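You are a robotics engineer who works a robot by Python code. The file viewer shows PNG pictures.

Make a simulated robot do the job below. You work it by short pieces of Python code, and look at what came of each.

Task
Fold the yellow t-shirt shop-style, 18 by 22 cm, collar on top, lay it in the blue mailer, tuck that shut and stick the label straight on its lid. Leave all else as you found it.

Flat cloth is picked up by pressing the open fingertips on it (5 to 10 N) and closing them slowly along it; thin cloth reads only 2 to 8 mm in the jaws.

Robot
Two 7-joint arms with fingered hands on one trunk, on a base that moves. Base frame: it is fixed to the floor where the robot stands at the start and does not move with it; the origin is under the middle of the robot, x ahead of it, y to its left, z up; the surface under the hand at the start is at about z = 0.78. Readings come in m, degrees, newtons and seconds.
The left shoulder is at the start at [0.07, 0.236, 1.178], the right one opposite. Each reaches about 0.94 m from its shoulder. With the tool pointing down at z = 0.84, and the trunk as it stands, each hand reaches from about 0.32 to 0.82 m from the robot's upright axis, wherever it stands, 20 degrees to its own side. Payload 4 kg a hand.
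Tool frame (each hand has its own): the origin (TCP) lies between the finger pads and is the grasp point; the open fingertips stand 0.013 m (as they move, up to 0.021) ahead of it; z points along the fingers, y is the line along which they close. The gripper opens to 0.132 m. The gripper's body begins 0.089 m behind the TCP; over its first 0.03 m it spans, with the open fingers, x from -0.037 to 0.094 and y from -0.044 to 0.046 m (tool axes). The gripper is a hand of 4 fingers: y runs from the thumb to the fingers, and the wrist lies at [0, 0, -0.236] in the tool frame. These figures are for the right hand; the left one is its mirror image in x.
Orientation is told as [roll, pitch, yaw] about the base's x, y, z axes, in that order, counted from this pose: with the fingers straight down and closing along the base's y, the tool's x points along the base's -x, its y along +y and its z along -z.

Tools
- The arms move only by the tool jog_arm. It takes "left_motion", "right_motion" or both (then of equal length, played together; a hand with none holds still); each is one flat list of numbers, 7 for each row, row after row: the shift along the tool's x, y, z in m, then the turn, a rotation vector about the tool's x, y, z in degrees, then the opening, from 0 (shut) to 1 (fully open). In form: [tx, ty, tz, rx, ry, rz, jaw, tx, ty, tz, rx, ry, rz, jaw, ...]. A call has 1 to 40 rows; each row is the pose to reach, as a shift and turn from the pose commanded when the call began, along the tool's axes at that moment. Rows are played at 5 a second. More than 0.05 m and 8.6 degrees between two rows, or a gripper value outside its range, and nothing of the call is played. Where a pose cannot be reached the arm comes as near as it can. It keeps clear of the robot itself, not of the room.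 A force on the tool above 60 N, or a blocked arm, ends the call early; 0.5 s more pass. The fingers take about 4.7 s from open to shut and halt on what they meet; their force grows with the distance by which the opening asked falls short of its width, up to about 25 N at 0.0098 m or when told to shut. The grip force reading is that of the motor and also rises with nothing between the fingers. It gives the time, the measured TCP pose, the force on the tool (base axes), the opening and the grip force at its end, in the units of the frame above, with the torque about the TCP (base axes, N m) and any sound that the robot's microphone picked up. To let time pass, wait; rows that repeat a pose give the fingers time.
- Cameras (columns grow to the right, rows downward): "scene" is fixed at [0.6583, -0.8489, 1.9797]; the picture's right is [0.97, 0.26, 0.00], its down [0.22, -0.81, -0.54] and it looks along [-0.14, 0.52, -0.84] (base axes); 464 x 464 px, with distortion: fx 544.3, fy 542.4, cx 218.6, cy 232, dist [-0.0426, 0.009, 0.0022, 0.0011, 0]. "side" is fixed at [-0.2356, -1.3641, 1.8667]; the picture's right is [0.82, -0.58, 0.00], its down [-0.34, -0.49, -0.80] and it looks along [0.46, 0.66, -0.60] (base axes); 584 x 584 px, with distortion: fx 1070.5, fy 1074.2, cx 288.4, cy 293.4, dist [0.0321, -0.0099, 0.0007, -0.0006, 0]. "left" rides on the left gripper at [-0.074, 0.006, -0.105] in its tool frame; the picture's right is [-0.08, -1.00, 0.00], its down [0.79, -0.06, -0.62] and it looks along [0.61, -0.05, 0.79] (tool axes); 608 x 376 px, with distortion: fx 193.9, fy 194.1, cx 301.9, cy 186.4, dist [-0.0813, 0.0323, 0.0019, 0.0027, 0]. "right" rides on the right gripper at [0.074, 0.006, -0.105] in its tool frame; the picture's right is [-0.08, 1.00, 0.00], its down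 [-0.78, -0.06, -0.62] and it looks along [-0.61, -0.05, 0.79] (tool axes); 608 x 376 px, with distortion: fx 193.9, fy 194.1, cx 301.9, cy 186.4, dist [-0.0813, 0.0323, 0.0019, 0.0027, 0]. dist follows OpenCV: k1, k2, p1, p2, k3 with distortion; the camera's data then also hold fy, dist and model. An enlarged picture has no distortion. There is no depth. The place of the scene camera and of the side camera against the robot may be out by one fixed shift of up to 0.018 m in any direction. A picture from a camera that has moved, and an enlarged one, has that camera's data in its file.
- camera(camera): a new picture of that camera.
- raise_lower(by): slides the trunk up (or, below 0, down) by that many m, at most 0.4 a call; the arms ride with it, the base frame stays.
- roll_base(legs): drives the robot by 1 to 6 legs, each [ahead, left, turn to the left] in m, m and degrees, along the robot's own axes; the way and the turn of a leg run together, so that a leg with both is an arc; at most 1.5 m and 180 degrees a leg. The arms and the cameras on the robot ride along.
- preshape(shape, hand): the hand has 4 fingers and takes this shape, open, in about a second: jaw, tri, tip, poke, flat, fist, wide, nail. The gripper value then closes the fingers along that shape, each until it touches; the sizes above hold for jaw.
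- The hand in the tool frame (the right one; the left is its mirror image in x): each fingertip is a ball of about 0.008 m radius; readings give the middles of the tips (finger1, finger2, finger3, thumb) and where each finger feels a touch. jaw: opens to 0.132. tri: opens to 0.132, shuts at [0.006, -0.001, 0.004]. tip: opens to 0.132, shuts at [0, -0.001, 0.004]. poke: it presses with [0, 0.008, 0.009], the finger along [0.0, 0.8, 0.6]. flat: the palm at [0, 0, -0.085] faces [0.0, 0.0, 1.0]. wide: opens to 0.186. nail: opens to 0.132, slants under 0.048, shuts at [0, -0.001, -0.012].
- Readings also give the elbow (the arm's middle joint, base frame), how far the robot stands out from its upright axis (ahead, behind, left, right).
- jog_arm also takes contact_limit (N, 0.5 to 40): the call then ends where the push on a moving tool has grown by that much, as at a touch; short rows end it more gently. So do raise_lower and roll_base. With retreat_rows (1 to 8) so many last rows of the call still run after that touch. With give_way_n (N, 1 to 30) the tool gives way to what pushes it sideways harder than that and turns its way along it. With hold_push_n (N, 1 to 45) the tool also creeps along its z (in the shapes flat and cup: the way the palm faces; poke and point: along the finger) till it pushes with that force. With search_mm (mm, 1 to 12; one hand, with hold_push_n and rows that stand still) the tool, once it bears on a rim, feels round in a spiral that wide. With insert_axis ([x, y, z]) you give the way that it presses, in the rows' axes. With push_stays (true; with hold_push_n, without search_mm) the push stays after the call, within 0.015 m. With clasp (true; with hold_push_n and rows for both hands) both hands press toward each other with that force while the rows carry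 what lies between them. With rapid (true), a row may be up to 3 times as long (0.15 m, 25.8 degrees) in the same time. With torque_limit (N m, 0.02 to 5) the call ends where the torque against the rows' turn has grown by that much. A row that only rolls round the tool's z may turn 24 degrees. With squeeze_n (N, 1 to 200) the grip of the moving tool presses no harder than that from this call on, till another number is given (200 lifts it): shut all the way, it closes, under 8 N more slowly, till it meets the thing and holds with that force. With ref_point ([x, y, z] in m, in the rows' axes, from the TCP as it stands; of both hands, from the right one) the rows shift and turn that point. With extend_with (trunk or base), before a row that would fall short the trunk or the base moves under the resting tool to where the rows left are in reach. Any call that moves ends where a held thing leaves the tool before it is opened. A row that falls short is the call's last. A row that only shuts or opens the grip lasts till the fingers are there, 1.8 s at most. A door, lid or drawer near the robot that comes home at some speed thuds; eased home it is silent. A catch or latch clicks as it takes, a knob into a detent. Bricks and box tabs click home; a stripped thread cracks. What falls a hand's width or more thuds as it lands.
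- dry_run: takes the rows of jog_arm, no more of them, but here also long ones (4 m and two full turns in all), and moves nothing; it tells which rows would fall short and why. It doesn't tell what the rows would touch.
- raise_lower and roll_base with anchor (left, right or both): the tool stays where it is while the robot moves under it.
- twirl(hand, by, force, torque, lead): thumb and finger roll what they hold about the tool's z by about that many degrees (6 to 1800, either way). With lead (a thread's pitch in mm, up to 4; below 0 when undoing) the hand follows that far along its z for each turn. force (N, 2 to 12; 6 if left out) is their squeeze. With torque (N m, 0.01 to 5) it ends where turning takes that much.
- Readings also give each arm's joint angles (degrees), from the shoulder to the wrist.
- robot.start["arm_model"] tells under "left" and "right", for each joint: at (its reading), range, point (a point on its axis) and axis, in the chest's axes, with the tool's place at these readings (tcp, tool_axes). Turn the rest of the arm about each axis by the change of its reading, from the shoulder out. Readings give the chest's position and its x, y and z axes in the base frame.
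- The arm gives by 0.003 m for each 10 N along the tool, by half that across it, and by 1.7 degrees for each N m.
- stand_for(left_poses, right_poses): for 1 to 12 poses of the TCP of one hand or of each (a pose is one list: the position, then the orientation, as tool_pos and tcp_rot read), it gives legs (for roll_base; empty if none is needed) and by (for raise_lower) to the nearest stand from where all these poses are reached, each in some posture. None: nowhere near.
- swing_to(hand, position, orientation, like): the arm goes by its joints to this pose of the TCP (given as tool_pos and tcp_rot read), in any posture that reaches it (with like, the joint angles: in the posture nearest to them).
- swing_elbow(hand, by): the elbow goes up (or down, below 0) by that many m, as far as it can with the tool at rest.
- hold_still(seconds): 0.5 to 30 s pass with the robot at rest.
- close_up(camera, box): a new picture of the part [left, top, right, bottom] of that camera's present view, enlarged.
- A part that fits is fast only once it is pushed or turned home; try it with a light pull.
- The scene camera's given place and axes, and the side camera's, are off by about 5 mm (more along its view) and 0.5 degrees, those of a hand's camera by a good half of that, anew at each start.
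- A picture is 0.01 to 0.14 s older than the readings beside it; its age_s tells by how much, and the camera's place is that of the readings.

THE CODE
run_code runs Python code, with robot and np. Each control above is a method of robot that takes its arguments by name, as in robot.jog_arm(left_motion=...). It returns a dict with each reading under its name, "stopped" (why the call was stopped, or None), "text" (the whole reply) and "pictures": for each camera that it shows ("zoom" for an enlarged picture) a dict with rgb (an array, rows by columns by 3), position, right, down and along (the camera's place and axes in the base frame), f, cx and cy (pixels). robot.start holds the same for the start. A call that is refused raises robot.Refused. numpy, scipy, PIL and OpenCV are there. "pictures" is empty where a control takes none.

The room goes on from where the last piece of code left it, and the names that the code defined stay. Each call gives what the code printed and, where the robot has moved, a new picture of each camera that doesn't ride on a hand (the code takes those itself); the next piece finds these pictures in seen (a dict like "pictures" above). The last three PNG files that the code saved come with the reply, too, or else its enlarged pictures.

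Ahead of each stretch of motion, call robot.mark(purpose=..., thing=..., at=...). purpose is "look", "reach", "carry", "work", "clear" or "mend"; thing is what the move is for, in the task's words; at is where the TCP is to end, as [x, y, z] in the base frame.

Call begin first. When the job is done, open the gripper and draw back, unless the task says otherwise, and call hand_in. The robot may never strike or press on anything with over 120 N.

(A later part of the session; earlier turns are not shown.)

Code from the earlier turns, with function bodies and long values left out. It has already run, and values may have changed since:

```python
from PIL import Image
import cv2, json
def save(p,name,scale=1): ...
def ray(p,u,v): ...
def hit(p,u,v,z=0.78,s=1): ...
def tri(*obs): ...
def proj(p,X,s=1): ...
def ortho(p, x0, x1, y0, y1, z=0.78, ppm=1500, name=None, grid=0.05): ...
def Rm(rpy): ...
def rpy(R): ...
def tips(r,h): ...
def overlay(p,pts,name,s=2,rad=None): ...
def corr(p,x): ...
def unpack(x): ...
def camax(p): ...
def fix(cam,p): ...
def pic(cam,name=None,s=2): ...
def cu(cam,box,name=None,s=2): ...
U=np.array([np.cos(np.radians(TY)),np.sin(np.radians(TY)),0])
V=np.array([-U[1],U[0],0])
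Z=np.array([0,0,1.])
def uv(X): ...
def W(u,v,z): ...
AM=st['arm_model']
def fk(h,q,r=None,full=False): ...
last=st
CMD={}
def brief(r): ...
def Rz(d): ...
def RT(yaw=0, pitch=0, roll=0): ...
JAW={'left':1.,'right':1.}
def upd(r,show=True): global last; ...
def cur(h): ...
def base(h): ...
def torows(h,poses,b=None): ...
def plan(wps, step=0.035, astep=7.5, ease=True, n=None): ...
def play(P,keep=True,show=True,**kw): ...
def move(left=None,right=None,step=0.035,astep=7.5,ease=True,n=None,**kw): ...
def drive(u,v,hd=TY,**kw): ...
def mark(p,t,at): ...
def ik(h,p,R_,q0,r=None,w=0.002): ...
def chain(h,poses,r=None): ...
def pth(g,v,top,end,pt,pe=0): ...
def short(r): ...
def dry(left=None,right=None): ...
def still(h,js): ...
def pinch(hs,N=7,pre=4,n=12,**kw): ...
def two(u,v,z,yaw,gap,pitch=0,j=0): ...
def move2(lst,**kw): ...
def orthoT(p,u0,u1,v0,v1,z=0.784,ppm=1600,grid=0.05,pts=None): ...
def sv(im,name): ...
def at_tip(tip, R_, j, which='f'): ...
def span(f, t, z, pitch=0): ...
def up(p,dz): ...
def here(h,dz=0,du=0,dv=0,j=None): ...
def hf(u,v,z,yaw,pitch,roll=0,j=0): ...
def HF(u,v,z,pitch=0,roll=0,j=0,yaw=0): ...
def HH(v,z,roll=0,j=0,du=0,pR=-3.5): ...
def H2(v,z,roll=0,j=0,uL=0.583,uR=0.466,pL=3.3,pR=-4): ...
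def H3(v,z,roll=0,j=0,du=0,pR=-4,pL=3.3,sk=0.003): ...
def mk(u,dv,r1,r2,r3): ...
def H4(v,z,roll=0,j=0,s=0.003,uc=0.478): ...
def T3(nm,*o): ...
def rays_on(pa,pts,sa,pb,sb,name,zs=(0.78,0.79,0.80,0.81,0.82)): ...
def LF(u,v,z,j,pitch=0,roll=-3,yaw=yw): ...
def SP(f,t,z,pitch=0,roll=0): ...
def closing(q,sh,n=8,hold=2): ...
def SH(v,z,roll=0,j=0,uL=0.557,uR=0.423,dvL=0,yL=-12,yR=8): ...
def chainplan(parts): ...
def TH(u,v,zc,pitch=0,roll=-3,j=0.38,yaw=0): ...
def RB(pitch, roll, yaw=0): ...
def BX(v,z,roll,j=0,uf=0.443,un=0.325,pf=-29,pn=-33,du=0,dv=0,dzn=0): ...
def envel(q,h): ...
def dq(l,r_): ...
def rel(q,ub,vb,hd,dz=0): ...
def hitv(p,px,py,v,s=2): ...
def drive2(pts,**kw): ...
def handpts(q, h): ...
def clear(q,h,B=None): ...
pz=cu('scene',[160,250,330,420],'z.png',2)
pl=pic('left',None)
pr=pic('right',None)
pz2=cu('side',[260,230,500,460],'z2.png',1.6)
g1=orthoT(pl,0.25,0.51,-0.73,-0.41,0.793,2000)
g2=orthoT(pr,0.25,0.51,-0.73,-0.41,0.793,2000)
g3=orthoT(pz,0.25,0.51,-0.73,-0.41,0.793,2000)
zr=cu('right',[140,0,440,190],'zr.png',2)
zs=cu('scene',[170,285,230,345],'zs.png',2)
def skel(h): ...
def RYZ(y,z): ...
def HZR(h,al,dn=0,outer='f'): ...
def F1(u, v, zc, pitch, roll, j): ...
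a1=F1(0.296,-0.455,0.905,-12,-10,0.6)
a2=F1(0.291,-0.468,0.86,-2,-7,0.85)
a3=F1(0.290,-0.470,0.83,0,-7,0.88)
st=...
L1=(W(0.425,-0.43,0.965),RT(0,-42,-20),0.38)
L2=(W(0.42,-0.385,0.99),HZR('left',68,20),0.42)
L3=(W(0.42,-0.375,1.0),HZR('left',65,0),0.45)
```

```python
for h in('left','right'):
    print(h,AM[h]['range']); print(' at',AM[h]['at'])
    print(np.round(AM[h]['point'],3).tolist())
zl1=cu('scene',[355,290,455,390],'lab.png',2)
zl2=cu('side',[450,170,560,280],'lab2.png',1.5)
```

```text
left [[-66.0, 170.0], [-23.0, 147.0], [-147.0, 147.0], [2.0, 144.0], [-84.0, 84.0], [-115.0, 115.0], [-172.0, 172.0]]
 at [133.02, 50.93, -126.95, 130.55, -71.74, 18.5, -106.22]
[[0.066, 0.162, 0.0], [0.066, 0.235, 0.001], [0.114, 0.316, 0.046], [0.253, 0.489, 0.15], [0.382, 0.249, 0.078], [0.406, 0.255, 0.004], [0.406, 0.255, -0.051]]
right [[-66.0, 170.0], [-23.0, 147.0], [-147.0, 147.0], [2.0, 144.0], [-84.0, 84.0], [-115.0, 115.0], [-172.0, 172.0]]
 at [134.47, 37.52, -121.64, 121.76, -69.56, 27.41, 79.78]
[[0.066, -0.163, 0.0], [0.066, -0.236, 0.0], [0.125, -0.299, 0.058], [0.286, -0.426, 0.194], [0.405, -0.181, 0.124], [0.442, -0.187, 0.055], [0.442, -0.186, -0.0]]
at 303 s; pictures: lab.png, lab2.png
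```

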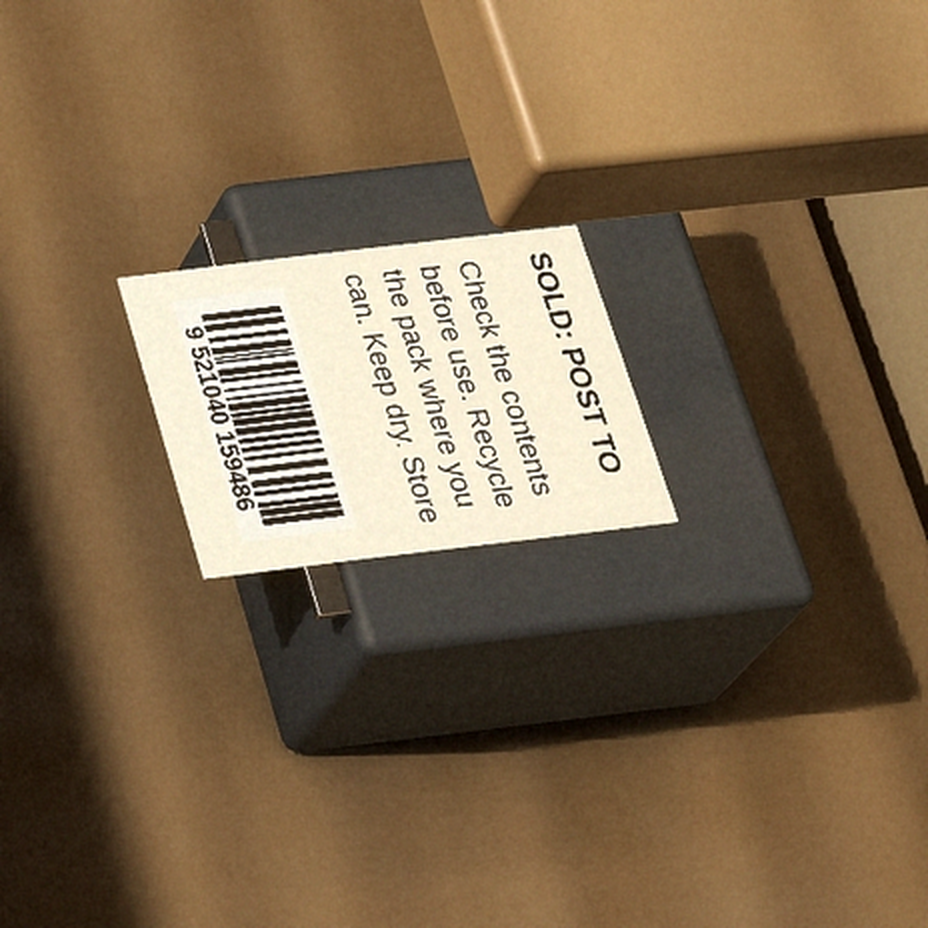

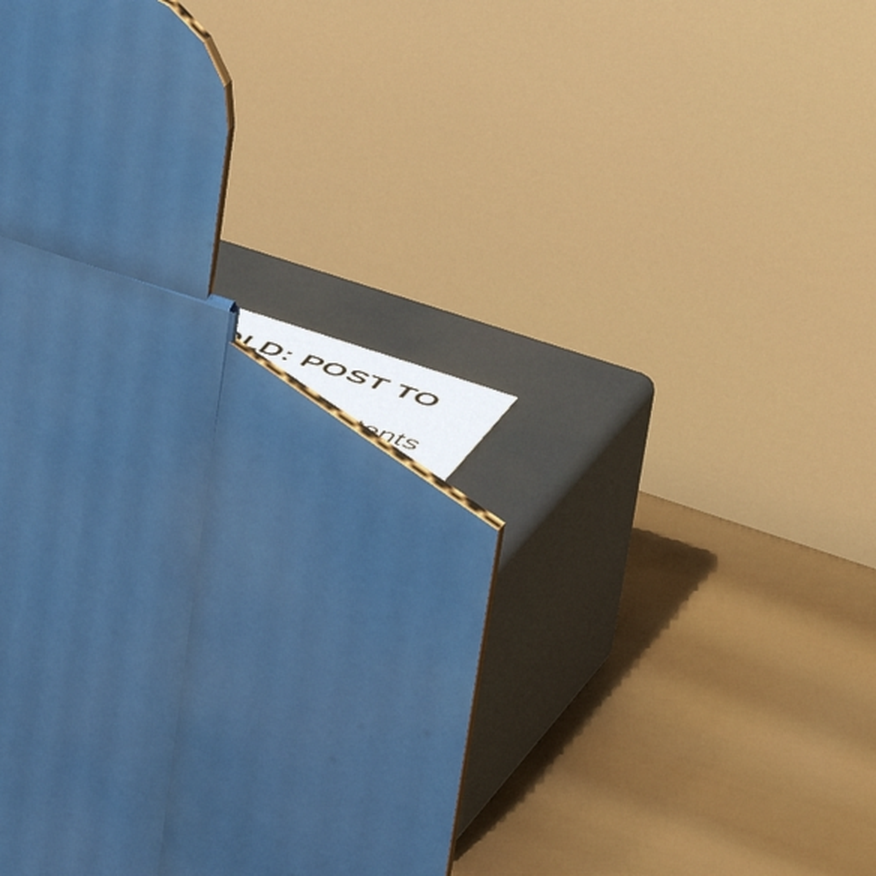

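```python
c=T3('label far right',(zl1,679,521,2),(zl2,518,396,1.5))
zL=c[2]
for nm,px,py in[('near left',117,277),('near right',203,579),('far left',577,224),('far right',679,521),('lip L',201,224),('lip R',318,615),('disp front R',362,655),('disp front L',228,187),('disp back R',812,600)]: print(nm,uv(hit(zl1,px,py,zL,2)))
pf=cu('side',[400,150,560,350],'z2.png',1.6)
def hitu(p,px,py,u,s=2):
    o,d=ray(p,(px+.5)/s-.5,(py+.5)/s-.5); return uv(o+d*(u-o@U)/(d@U))
def orthoU(p,v0,v1,z0,z1,u,ppm=2500):
    Wd=int((v1-v0)*ppm);H=int((z1-z0)*ppm)
    vv,zz=np.meshgrid(v1-(np.arange(Wd)+.5)/ppm,z1-(np.arange(H)+.5)/ppm)
    q=proj(p,u*U+vv.reshape(-1,1)*V+zz.reshape(-1,1)*Z).astype(np.float32)
    g=cv2.remap(np.ascontiguousarray(p['rgb'].astype(np.uint8)),q[:,0].reshape(H,Wd),q[:,1].reshape(H,Wd),cv2.INTER_CUBIC)
    for x in np.arange(np.ceil(z0/.02)*.02,z1,.02):
        r_=int((z1-x)*ppm);g[r_:r_+1,::4]=(255,255,0);cv2.putText(g,'%.2f'%x,(0,r_-2),0,.4,(255,255,255),1)
    for y in np.arange(np.ceil(v0/.02)*.02,v1,.02):
        c_=int((v1-y)*ppm);g[::4,c_:c_+1]=(255,255,0);cv2.putText(g,'%.2f'%y,(c_+2,12),0,.4,(255,255,255),1)
    return g
sv(orthoU(pf,-0.78,-0.62,0.82,1.14,0.488,3000),'o.png')
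```

```text
label far right [ 0.8043 -0.6477  0.8613] [0.0004, 0.0004]
near left [ 0.6892 -0.5738  0.8613]
near right [ 0.6903 -0.6494  0.8613]
far left [ 0.803  -0.5719  0.8613]
far right [ 0.8042 -0.6472  0.8613]
lip L [ 0.7128 -0.5624  0.8613]
lip R [ 0.7144 -0.6606  0.8613]
disp front R [ 0.7219 -0.671   0.8613]
disp front L [ 0.7218 -0.5536  0.8613]
disp back R [ 0.8289 -0.669   0.8613]
at 303 s; pictures: z2.png, o.png
```

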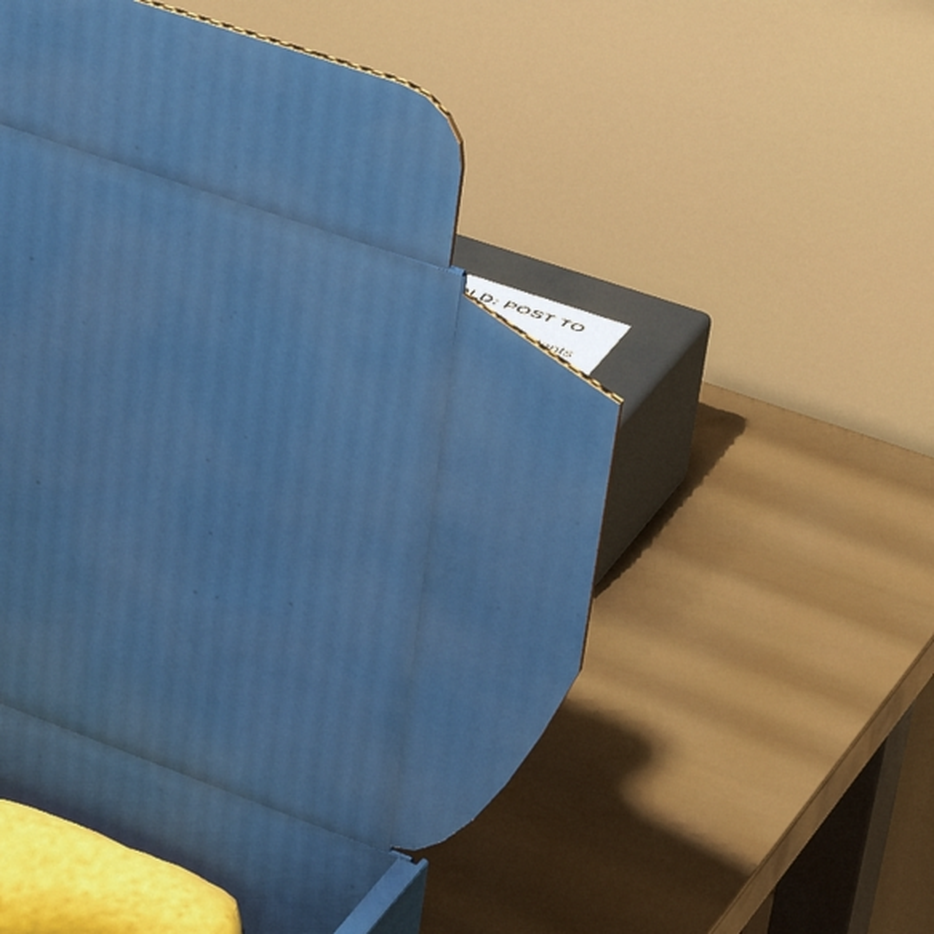

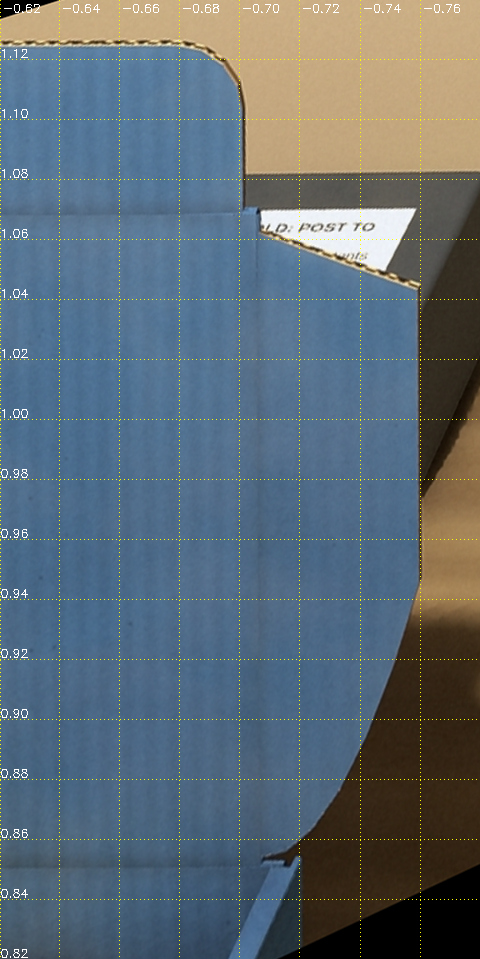

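```python
pL,RL=cur('left')
def toolhit(px,py,x):
    o,d=ray(pl,(px+.5)/1.6-.5,(py+.5)/1.6-.5); o=RL.T@(o-pL); d=RL.T@d; return (o+d*(x-o[0])/d[0]).round(4)
for nm,pts in[('closed',[(542,287),(630,340),(405,215),(322,262)]),('j.34',[(593,290),(673,353),(340,215),(268,266)]),('j.51',[(617,295),(693,363),(318,215),(243,271)])]:
    print(nm,[toolhit(*p,x).tolist() for p,x in zip(pts,(-0.010,-0.011,-0.033,-0.034))])
print(last['left_fingertips'])
zt=cu('side',[310,190,370,270],'z2.png',1.5)
```

```text
closed [[-0.01, -0.0202, -0.0175], [-0.011, -0.043, -0.0433], [-0.033, 0.0276, -0.0158], [-0.034, 0.0407, -0.0471]]
j.34 [[-0.01, -0.0393, -0.0172], [-0.011, -0.0547, -0.0478], [-0.033, 0.0472, -0.0187], [-0.034, 0.052, -0.0501]]
j.51 [[-0.01, -0.0478, -0.0193], [-0.011, -0.0591, -0.0514], [-0.033, 0.0537, -0.0196], [-0.034, 0.0563, -0.0526]]
[[-0.0231, 0.0304, 0.0058], [-0.0005, 0.0316, 0.0058], [0.023, 0.0307, 0.0059], [-0.0005, -0.0321, 0.0043]]
at 303 s; pictures: z2.png
```

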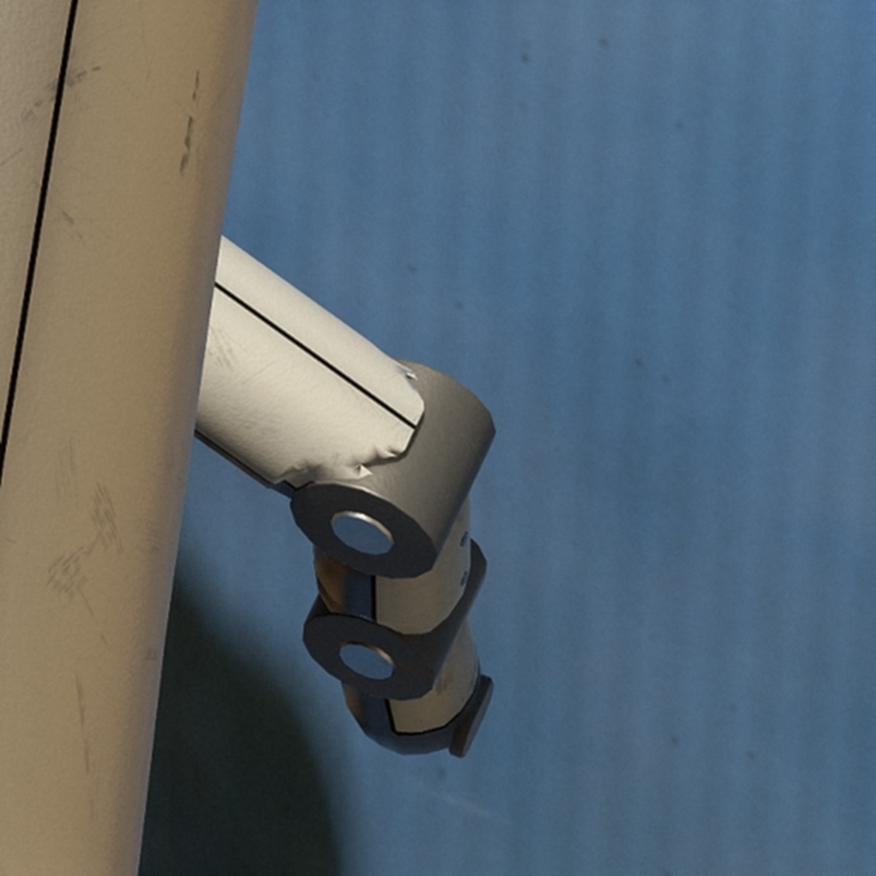

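```python
def lerpj(j,xs,ys): return [np.interp(j,xs,[y[i] for y in ys]) for i in(0,1)]
def handpts(q,h):
    s=1 if h=='right' else -1; j=q[2]; S=[]; xs=[0,0.34,0.51,1]
    Fg=[(0.008+0.066*j,0.005),lerpj(j,xs,[(0.026,-0.016),(0.047,-0.019),(0.054,-0.02),(0.072,-0.024)]),lerpj(j,xs,[(0.040,-0.047),(0.052,-0.05),(0.056,-0.053),(0.062,-0.056)]),(0.03,-0.10)]
    Tb=[(-0.010-0.066*j,0.004),lerpj(j,xs,[(-0.021,-0.017),(-0.039,-0.017),(-0.048,-0.019),(-0.074,-0.021)]),lerpj(j,xs,[(-0.043,-0.043),(-0.055,-0.048),(-0.059,-0.051),(-0.070,-0.055)]),(-0.03,-0.095)]
    for x,L in[(0.023,Fg),(0,Fg),(-0.023,Fg),(0,Tb)]:
        for k,(ra,rb) in enumerate([(0.008,0.0095),(0.0095,0.011),(0.011,0.011)]):
            for t in np.linspace(0,1,5): S.append((np.array([x,*(np.array(L[k])*(1-t)+np.array(L[k+1])*t)]),ra*(1-t)+rb*t))
    for x in(-0.02,0,0.02):
        for y in(-0.026,0,0.026):
            for z in(-0.105,-0.13): S.append((np.array([x,y,z]),0.02))
    for z in(-0.16,-0.19,-0.236): S.append((np.array([0,0,z]),0.04))
    for x in(0.045,0.06): S.append((np.array([x,0.006,-0.125]),0.008))
    S.append((np.array([0.083,0.006,-0.118]),0.016))
    for z in(-0.135,-0.15): S.append((np.array([-0.048,0,z]),0.014))
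    C=np.array([uv(q[0]+q[1]@(c*[s,1,1])) for c,_ in S]); return C,np.array([r for _,r in S])
CV={'left':-0.4426,'right':-0.706}; UL=0.4895
def SF(h,x,y,z,al,j,dn=12):  # thumb ball at x outward of the crease, y forward of the lid
    s=1 if h=='left' else -1; R_=HZR(h,al,dn,'t')
    return (W(UL-y,CV[h]+s*x,z)-R_@np.array([0,-(0.010+0.066*j),0.004]),R_,j)
def Oarc(phi,r=0.04,d=0): 
    a=np.radians(phi); return r*np.cos(a)+0.0095*np.sin(a),d+r*np.sin(a)-0.0095*np.cos(a)
def flapseq(h,dn=12):
    return [SF(h,0.095,0.035,1.0,55,0.4,dn),SF(h,0.06,-0.016,1.0,55,0.3,dn)]+[SF(h,*Oarc(p),1.0,a,0.2,dn) for p,a in[(0,58),(30,80),(60,92),(90,92),(130,90)]]
L1=(W(0.425,-0.41,0.965),RT(15,-28,-28),0.38); L2=(W(0.425,-0.36,1.0),RT(90,-45,-30),0.4)
for dn in(5,20,35):
    print('dn',dn); chain('left',[L1,L2]+flapseq('left',dn))
    print(dq([L1,L2]+flapseq('left',dn),[a1]+[a3]*8))
```

```text
dn 5
l [ 0.425 -0.41   0.965] [ 115   42 -117  114  -40   -7  -86] err 0.000 0.0 elb [ 0.15 -0.04  1.28] wr [ 0.31 -0.31  1.15]
l [ 0.425 -0.36   1.   ] [ 111   55 -111  126  -40  -27  -15] err 0.000 0.0 elb [0.1  0.01 1.25] wr [ 0.26 -0.28  1.14]
l [ 0.43  -0.375  1.   ] [  80   64 -112  125   27  -22  -21] err 0.000 0.0 elb [0.06 0.05 1.13] wr [ 0.24 -0.24  1.02]
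l [ 0.485 -0.405  1.   ] [  81   55 -110  115   24  -23  -15] err 0.000 0.0 elb [0.11 0.01 1.13] wr [ 0.29 -0.27  1.02]
l [ 0.483 -0.42   1.   ] [  80   52 -109  116   26  -30  -17] err 0.000 0.0 elb [0.12 0.   1.13] wr [ 0.28 -0.3   1.02]
l [ 0.47  -0.425  1.   ] [  73   36 -110  118   65  -61  -49] err 0.000 0.0 elb [ 0.17 -0.07  1.08] wr [ 0.24 -0.38  1.02]
l [ 0.456 -0.438  1.   ] [  36   15  -71  113   82  -47 -103] err 0.000 0.0 elb [ 0.1  -0.19  0.91] wr [ 0.22 -0.45  1.02]
l [ 0.446 -0.456  1.   ] [  32   10  -68  113   82  -44 -108] err 0.000 0.0 elb [ 0.08 -0.22  0.89] wr [ 0.21 -0.46  1.02]
l [ 0.449 -0.484  1.   ] [  33    7  -69  110   80  -44 -106] err 0.000 0.0 elb [ 0.09 -0.24  0.89] wr [ 0.21 -0.48  1.02]
left hand would fall short: row 8, 9 (row 8: the arm would meet the other arm; short by 0.022 m and 0.0 degrees
dn 20
l [ 0.425 -0.41   0.965] [ 115   42 -117  114  -40   -7  -86] err 0.000 0.0 elb [ 0.15 -0.04  1.28] wr [ 0.31 -0.31  1.15]
l [ 0.425 -0.36   1.   ] [ 111   55 -111  126  -40  -27  -15] err 0.000 0.0 elb [0.1  0.01 1.25] wr [ 0.26 -0.28  1.14]
l [ 0.431 -0.375  1.001] [  94   64 -110  127   -4  -27    1] err 0.000 0.0 elb [0.07 0.05 1.18] wr [ 0.25 -0.25  1.08]
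l [ 0.485 -0.405  1.001] [  94   54 -108  116   -5  -26    4] err 0.000 0.0 elb [0.12 0.01 1.18] wr [ 0.3  -0.28  1.08]
l [ 0.484 -0.42   1.001] [  93   51 -108  118   -6  -33    7] err 0.000 0.0 elb [0.13 0.   1.18] wr [ 0.3  -0.3   1.08]
l [ 0.47  -0.425  1.001] [ 80  41 -89 121 -32 -68  27] err 0.000 0.0 elb [ 0.17 -0.05  1.13] wr [ 0.25 -0.39  1.08]
l [ 0.457 -0.438  1.001] [ 60  30 -69 120 -29 -90  11] err 0.000 0.0 elb [ 0.17 -0.1   1.03] wr [ 0.23 -0.45  1.08]
l [ 0.447 -0.456  1.001] [ 60  27 -70 120 -29 -93  11] err 0.000 0.0 elb [ 0.17 -0.12  1.02] wr [ 0.22 -0.46  1.08]
l [ 0.449 -0.484  1.001] [ 62  24 -72 117 -29 -92  12] err 0.000 0.0 elb [ 0.18 -0.14  1.03] wr [ 0.23 -0.48  1.08]
left hand would fall short: row 8, 9 (row 8: the arm would meet the other arm; short by 0.024 m and 2.0 degrees
dn 35
l [ 0.425 -0.41   0.965] [ 115   42 -117  114  -40   -7  -86] err 0.000 0.0 elb [ 0.15 -0.04  1.28] wr [ 0.31 -0.31  1.15]
l [ 0.425 -0.36   1.   ] [ 111   55 -111  126  -40  -27  -15] err 0.000 0.0 elb [0.1  0.01 1.25] wr [ 0.26 -0.28  1.14]
l [ 0.431 -0.376  1.002] [ 105   58 -106  124  -33  -21   22] err 0.000 0.0 elb [0.09 0.03 1.22] wr [ 0.27 -0.26  1.14]
l [ 0.486 -0.405  1.002] [ 103   48 -105  112  -32  -19   22] err 0.000 0.0 elb [ 0.14 -0.01  1.23] wr [ 0.33 -0.29  1.14]
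l [ 0.484 -0.421  1.002] [ 103   45 -105  113  -34  -24   27] err 0.000 0.0 elb [ 0.15 -0.03  1.23] wr [ 0.32 -0.32  1.14]
l [ 0.47  -0.425  1.002] [ 106   31 -104  115  -61  -42   68] err 0.000 0.0 elb [ 0.19 -0.1   1.26] wr [ 0.28 -0.39  1.14]
l [ 0.457 -0.438  1.002] [ 109   17 -106  112  -81  -41   97] err 0.000 0.0 elb [ 0.22 -0.18  1.28] wr [ 0.26 -0.44  1.14]
l [ 0.447 -0.456  1.002] [ 111   13 -107  111  -82  -40  102] err 0.000 0.0 elb [ 0.22 -0.2   1.29] wr [ 0.25 -0.46  1.14]
l [ 0.449 -0.484  1.002] [ 110   10 -106  109  -80  -40  100] err 0.000 0.0 elb [ 0.22 -0.22  1.29] wr [ 0.26 -0.48  1.14]
left hand would fall short: row 7, 8, 9 (row 7: the arm would meet the other arm; short by 0.008 m and 5.0 degrees
at 303 s; pictures: scene, side
```

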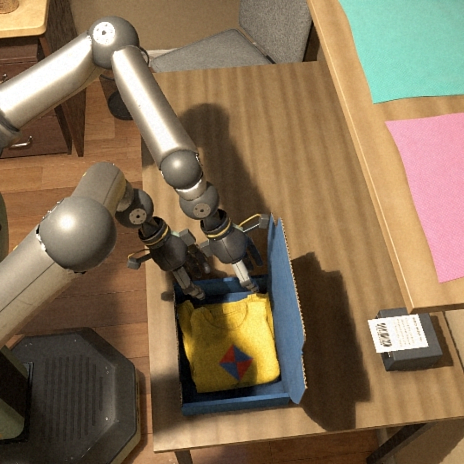

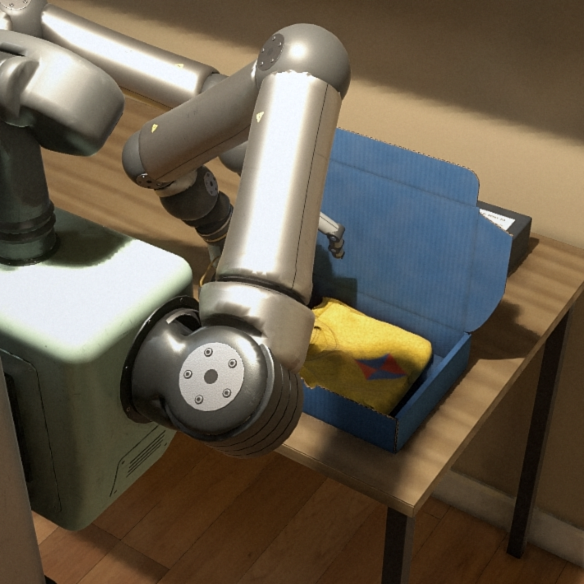

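```python
def seqplan(h,parts):
    sb=(dict(CMD),dict(JAW)); out=[]
    for w,st,ez,*a in parts:
        out+=plan({h:w},step=st,astep=(a[0] if a else 8),ease=ez)[h]; CMD[h]=w[-1][:2]; JAW[h]=w[-1][2]
    CMD.clear(); CMD.update(sb[0]); JAW.update(sb[1]); return out
def merge(l,r_,dl=0,dr=0):
    l=[here('left')]*dl+l; r_=[here('right')]*dr+r_; n=max(len(l),len(r_))
    return {'left':l+[l[-1]]*(n-len(l)),'right':r_+[r_[-1]]*(n-len(r_))}
Lpre=SF('left',0.105,0.045,1.0,55,0.4,40)
Lr=seqplan('left',[([L1,L2,Lpre],0.03,True)])
a0=F1(0.30,-0.452,0.925,-22,-15,0.5)
Rr=seqplan('right',[([a0,a2,a3],0.014,True,4),([st[0]],0.011,False),(st[1:3],0.007,False,3),([st[3],F1(0.335,-0.475,0.885,-16,-7,0.8)],0.02,True)])
P=merge(Lr,Rr); print(len(Lr),len(Rr))
print(min(min(clear(q,'left').values()) for q in Lr),[min(clear(q,'right').values()) for q in Rr])
ok=dq(P['left'],P['right']); print(ok)
```

```text
21 29
0.012 [0.06, 0.066, 0.069, 0.066, 0.059, 0.05, 0.038, 0.026, 0.016, 0.009, 0.006, 0.005, 0.005, 0.004, 0.004, 0.004, 0.008, 0.013, 0.013, 0.013, 0.013, 0.013, 0.013, 0.014, 0.017, 0.022, 0.028, 0.036, 0.041]
ok
at 303 s; pictures: scene, side
```

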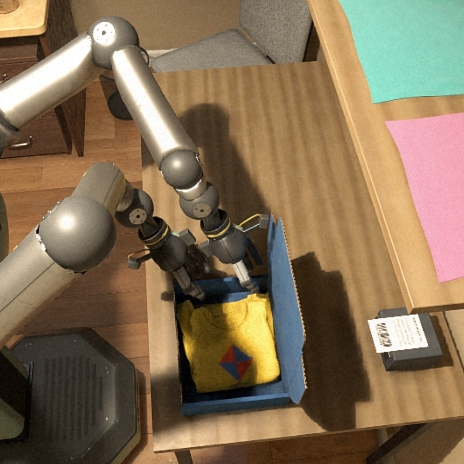

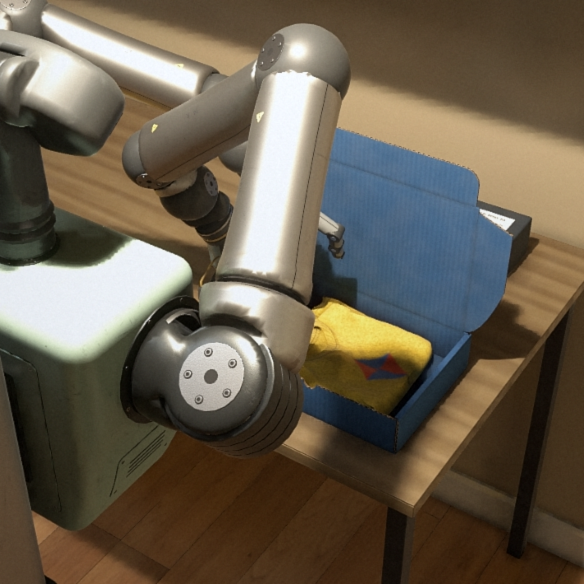

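```python
a2=F1(0.291,-0.469,0.845,0,-7,0.88)
Lr=plan({'left':[L1,L2,Lpre]},step=0.03,astep=8.3)['left']
Rr=plan({'right':[a0,F1(0.293,-0.462,0.885,-8,-9,0.75),a2]},n=len(Lr)-2)['right']
P=merge(Lr,Rr,0,2); ok=dq(P['left'],P['right']); print(ok,len(Lr))
if ok=='ok':
    mark('reach','yellow t-shirt',a2[0]); play(P)
    print([uv(t).round(3) for t in tips(last,'right')])
    pz=cu('scene',[160,250,330,420],'z.png',2)
    pl=pic('left',None); pr=pic('right',None)
    im=np.vstack([pl['rgb'],pr['rgb']]).astype(np.uint8)
    Image.fromarray(im).resize((int(608*1.6),int(752*1.6)),Image.LANCZOS).save('h.png')
```

```text
ok 20
t 307.2 stopped: None
  left uvz [ 0.4209 -0.3639  1.0024] rpyT [ -0.1  50.3 145. ] F [ 0.3 -1.9  0.8] w 0.0513 g 0.0 elb [0.09 0.03 1.23] q [ 106   58 -103  124  -41  -18   26]
  right uvz [ 0.3145 -0.5326  0.8584] rpyT [-7.1 -0.3  0.1] F [ 0.2 -0.2  0.1] w 0.1099 g 0.1 elb [ 0.21 -0.73  1.31] q [ 116    5 -125  100  -61   20   91]
[array([ 0.291, -0.469,  0.845]), array([ 0.314, -0.468,  0.846]), array([ 0.338, -0.469,  0.846]), array([ 0.315, -0.6  ,  0.863])]
at 307 s; pictures: scene, side, z.png, h.png
```

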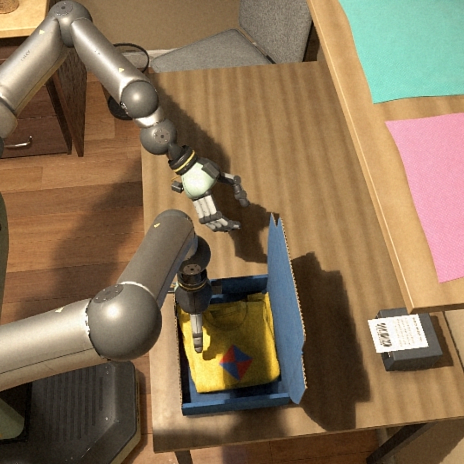

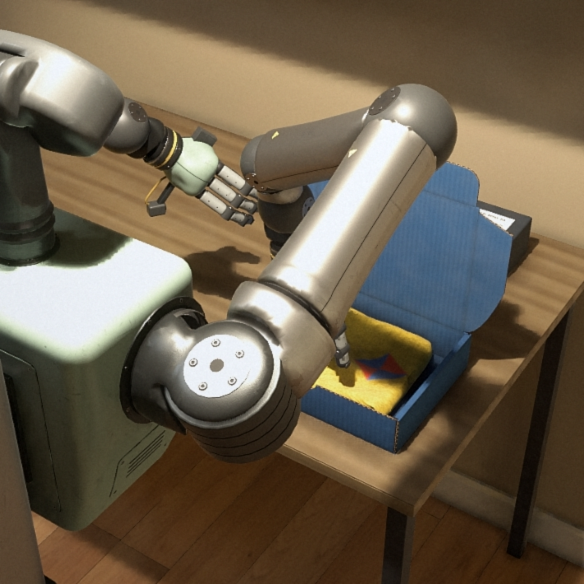

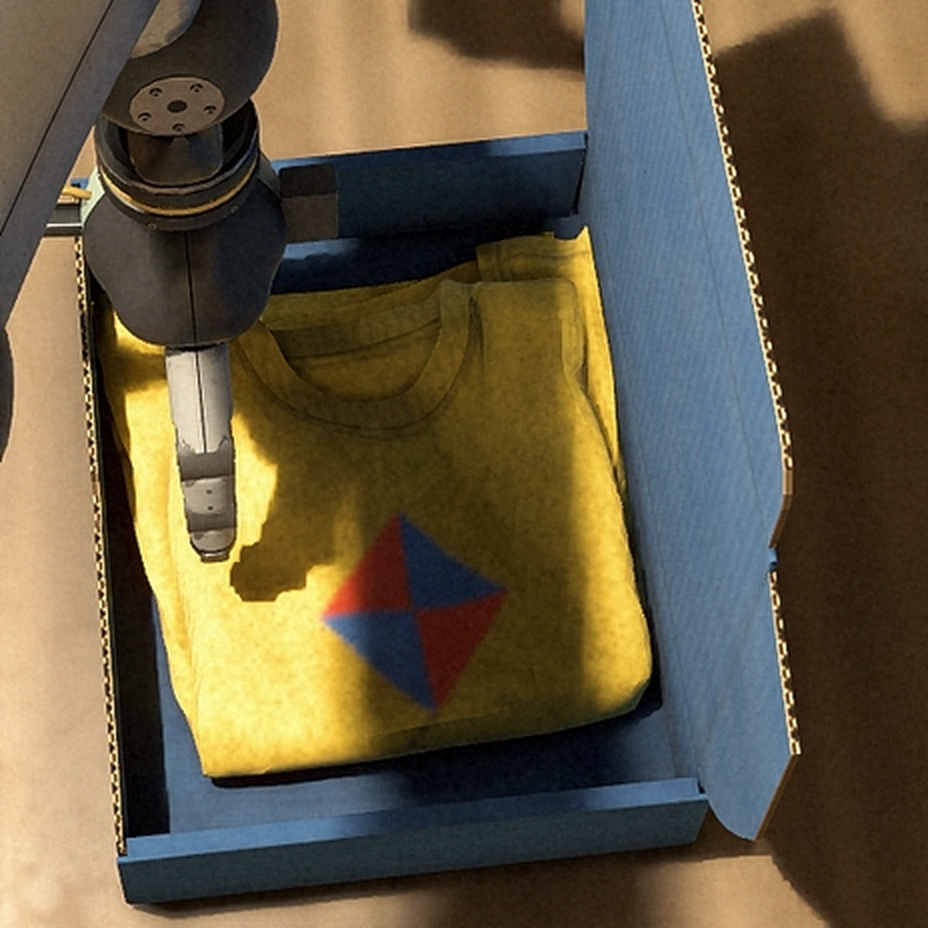

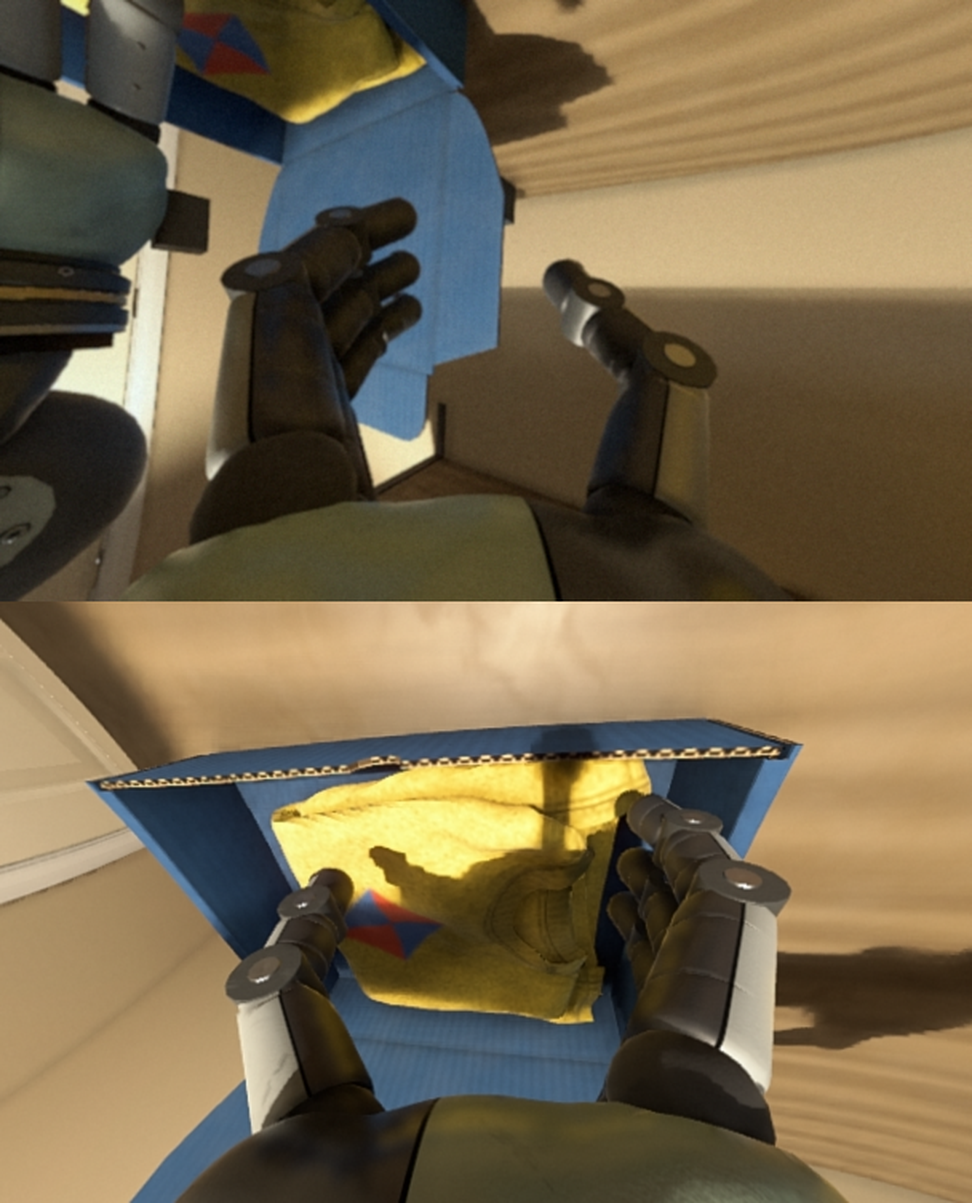

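```python
def hr(px,py,z): return uv(hit(pr,px,py-601.6,z,1.6))
print('wall inner',hr(650,760,0.849),hr(250,784,0.849),'outer',hr(650,749,0.849))
print('flap corner',hr(651,808,0.799),'fold end',hr(645,762,0.795),'collar end',hr(586,855,0.806),'hem',hr(617,820,0.79))
print('left wall corner',hr(785,757,0.849))
```

```text
wall inner [ 0.2701 -0.4784  0.849 ] [ 0.2718 -0.633   0.849 ] outer [ 0.2666 -0.4791  0.849 ]
flap corner [ 0.3068 -0.4554  0.799 ] fold end [ 0.2847 -0.4621  0.795 ] collar end [ 0.3313 -0.4864  0.806 ] hem [ 0.3175 -0.4689  0.79  ]
left wall corner [ 0.2702 -0.438   0.849 ]
at 307 s; pictures: none, as the robot has not moved
```

```python
st=[F1(0.289,-0.471,0.801,0,-7,0.88),F1(0.30,-0.471,0.7995,-4,-7,0.88),F1(0.332,-0.472,0.800,-12,-7,0.88)]
Rr=seqplan('right',[([st[0]],0.012,False),(st[1:3],0.007,False,3)])
mark('work','yellow t-shirt',st[-1][0]); play({'right':Rr})
print([uv(t).round(3) for t in tips(last,'right')])
pz=cu('scene',[160,250,330,420],'z.png',2)
zr=cu('right',[150,60,450,280],'zr.png',2)
```

```text
t 309.7 stopped: None
  left uvz [ 0.4211 -0.3641  1.0022] rpyT [ -0.2  50.3 144.8] F [ 0.3 -1.9  1. ] w 0.0513 g 0.1 elb [0.09 0.03 1.23] q [ 106   58 -103  124  -41  -18   26]
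  right uvz [ 0.3537 -0.5352  0.8178] rpyT [ -7.3 -11.9   1.3] F [ 0.3 -0.3  0.5] w 0.1148 g 0.1 elb [ 0.22 -0.72  1.29] q [ 112    3 -129  101  -58    4   94]
[array([ 0.332, -0.471,  0.8  ]), array([ 0.355, -0.471,  0.805]), array([ 0.378, -0.471,  0.81 ]), array([ 0.354, -0.603,  0.823])]
at 310 s; pictures: scene, side, z.png, zr.png
```

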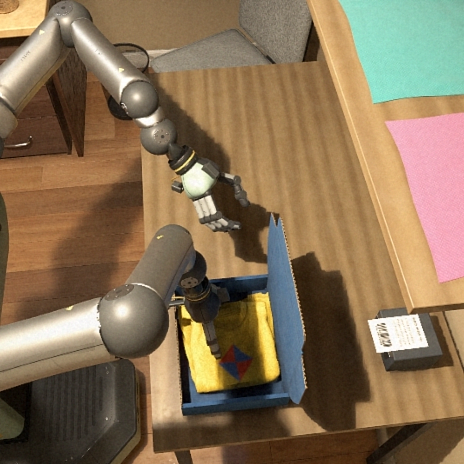

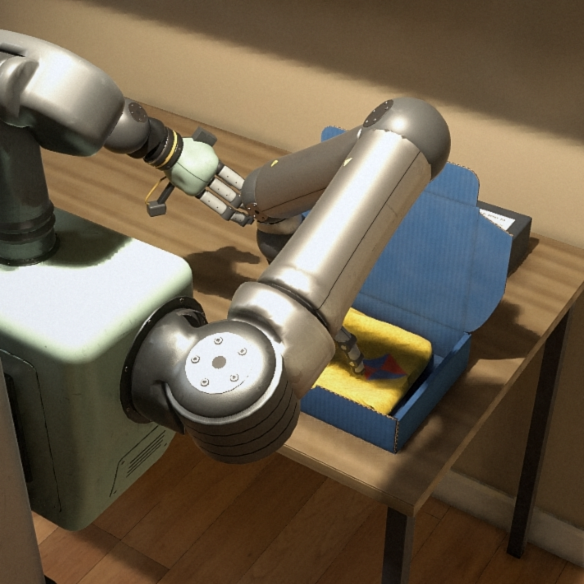

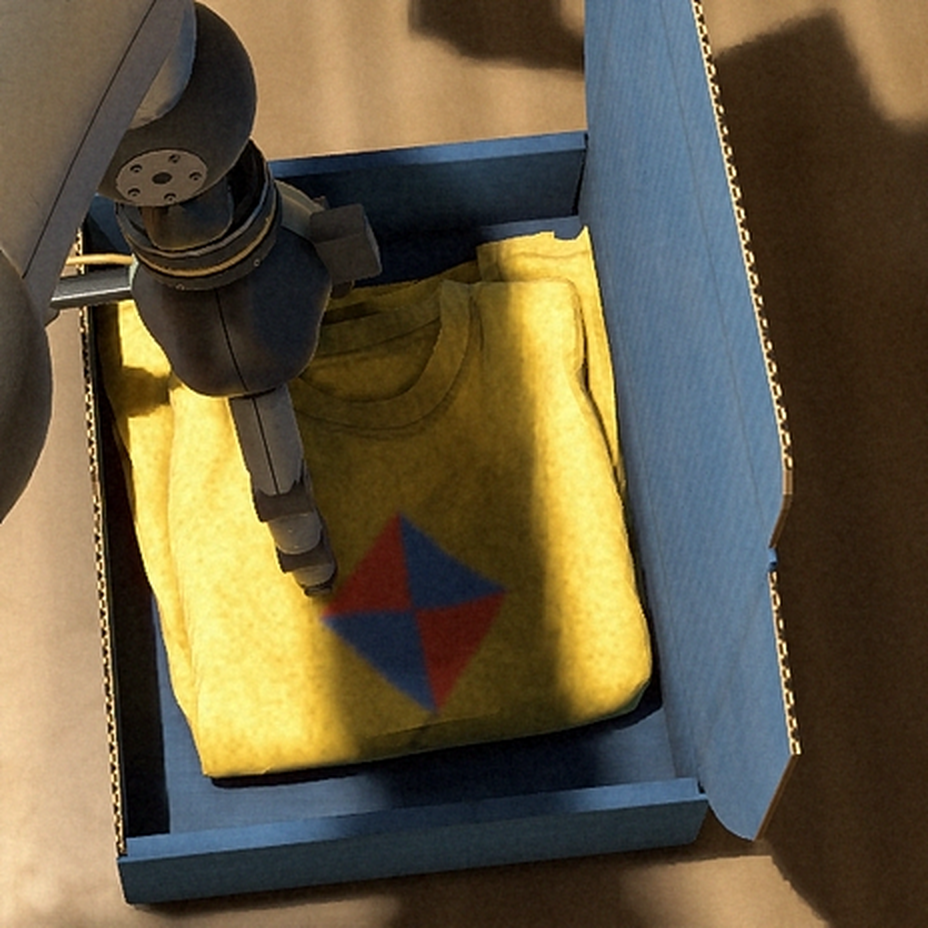

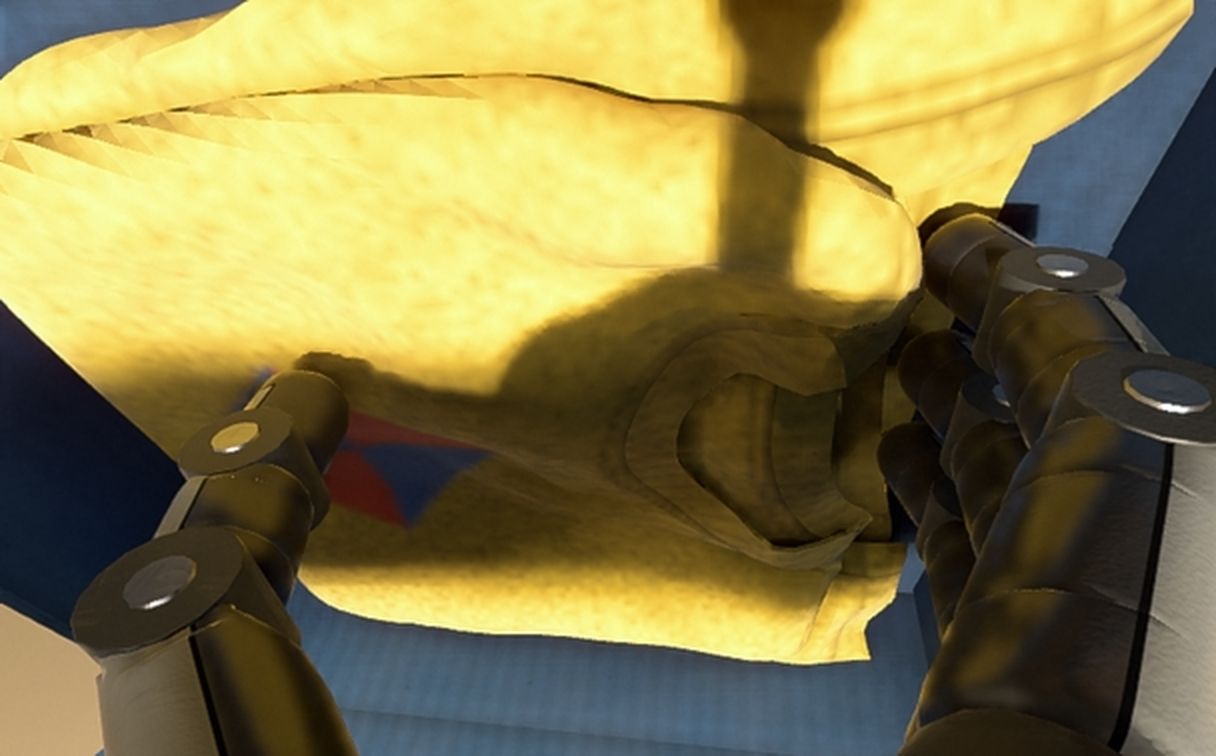

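```python
zr=cu('right',[230,0,500,170],'zr.png',2)
zs=cu('scene',[170,285,230,345],'zs.png',2)
print(last['text'][:1500])
```

```text
clock: 309.7
left_tool_pos: [0.5236, -0.189, 1.0022]
left_tcp_rot: [-0.2, 50.3, 165.8]
left_contact_force: [1.0, -1.7, 1.0]
left_wrist_torque: [0.2, 0.23, 0.19]
left_gripper_width: 0.0513
left_gripper_force: 0.1
left_shape: jaw
left_fingertips: [[-0.023, 0.0344, 0.0053], [0.0, 0.0339, 0.0061], [0.0222, 0.0346, 0.0044], [0.0003, -0.0351, 0.004]]
left_joint angles: [106.1, 58.0, -103.4, 124.4, -41.4, -18.1, 25.8]
left_elbow: [0.076, 0.056, 1.2288]
right_tool_pos: [0.522, -0.3729, 0.8178]
right_tcp_rot: [-7.3, -11.9, 22.3]
right_contact_force: [0.4, -0.2, 0.5]
right_wrist_torque: [0.03, 0.09, 0.02]
right_gripper_width: 0.1148
right_gripper_force: 0.1
right_shape: jaw
right_fingertips: [[0.0236, 0.0661, 0.0045], [-0.0004, 0.0658, 0.0053], [-0.0239, 0.0648, 0.005], [0.0004, -0.0679, 0.0034]]
right_joint angles: [112.2, 3.1, -129.0, 100.6, -57.6, 3.9, 93.7]
right_elbow: [0.4637, -0.5909, 1.2911]
right joints allow a turn about the tool's z of: [90.0, -270.0]
trunk travel left (down, up): [-0.657, 0.283]
robot x, y, heading: [0.009, -0.5243, 21.5]
stands out: [0.64, 0.29, 0.59, 0.31]
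chest position: [0.0116, -0.5193, 1.1775]
chest axes: [[0.9319, 0.3628, -0.0036], [-0.3628, 0.9319, -0.0011], [0.003, 0.0023, 1.0]]
at 310 s; pictures: zr.png, zs.png
```

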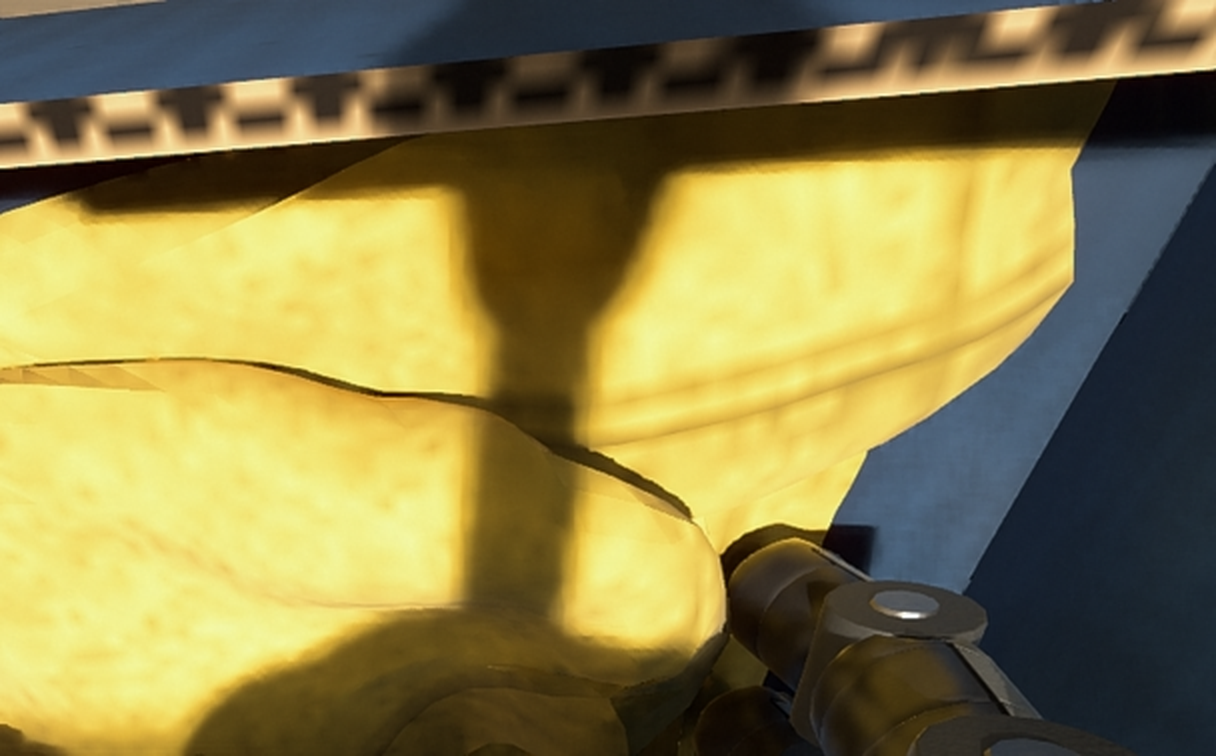

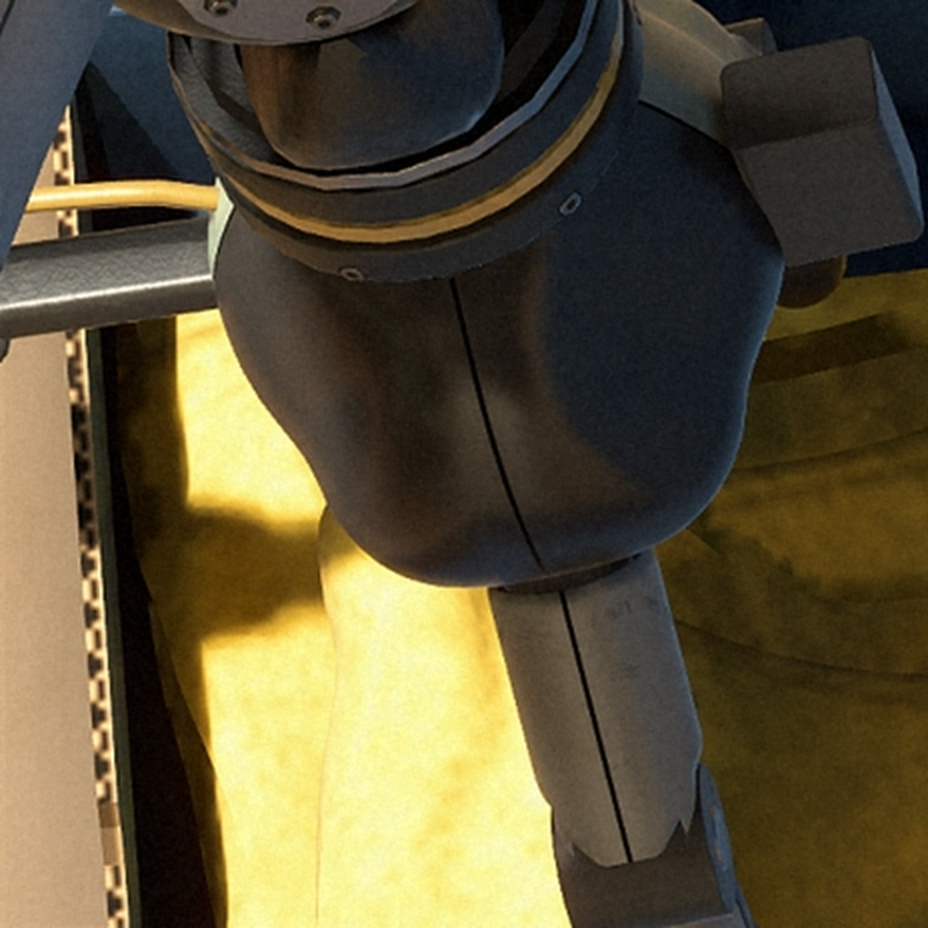

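```python
w=[F1(0.322,-0.471,0.815,-9,-7,0.88),F1(0.295,-0.472,0.816,-2,-7,0.88),F1(0.2885,-0.473,0.7965,0,-8,0.88)]
mark('mend','yellow t-shirt',w[-1][0]); move(right=w,step=0.012,astep=3)
print([uv(t).round(3) for t in tips(last,'right')]); print([l for l in last['text'].split('\n') if 'touch' in l])
zr=cu('right',[230,20,500,190],'zr.png',2)
```

```text
t 311.6 stopped: None
  left uvz [ 0.4212 -0.364   1.0021] rpyT [ -0.2  50.3 144.9] F [ 0.1 -1.7  1. ] w 0.0513 g 0.1 elb [0.09 0.02 1.23] q [ 106   58 -103  124  -41  -18   26]
  right uvz [ 0.3119 -0.5363  0.811 ] rpyT [-7.8  0.   0. ] F [ 0.7 -0.3  1.9] w 0.1148 g 0.2 elb [ 0.22 -0.72  1.28] q [ 111    3 -128   98  -59   16   92]
[array([ 0.288, -0.471,  0.798]), array([ 0.312, -0.472,  0.797]), array([ 0.336, -0.473,  0.797]), array([ 0.312, -0.604,  0.817])]
[]
at 312 s; pictures: scene, side, zr.png
```

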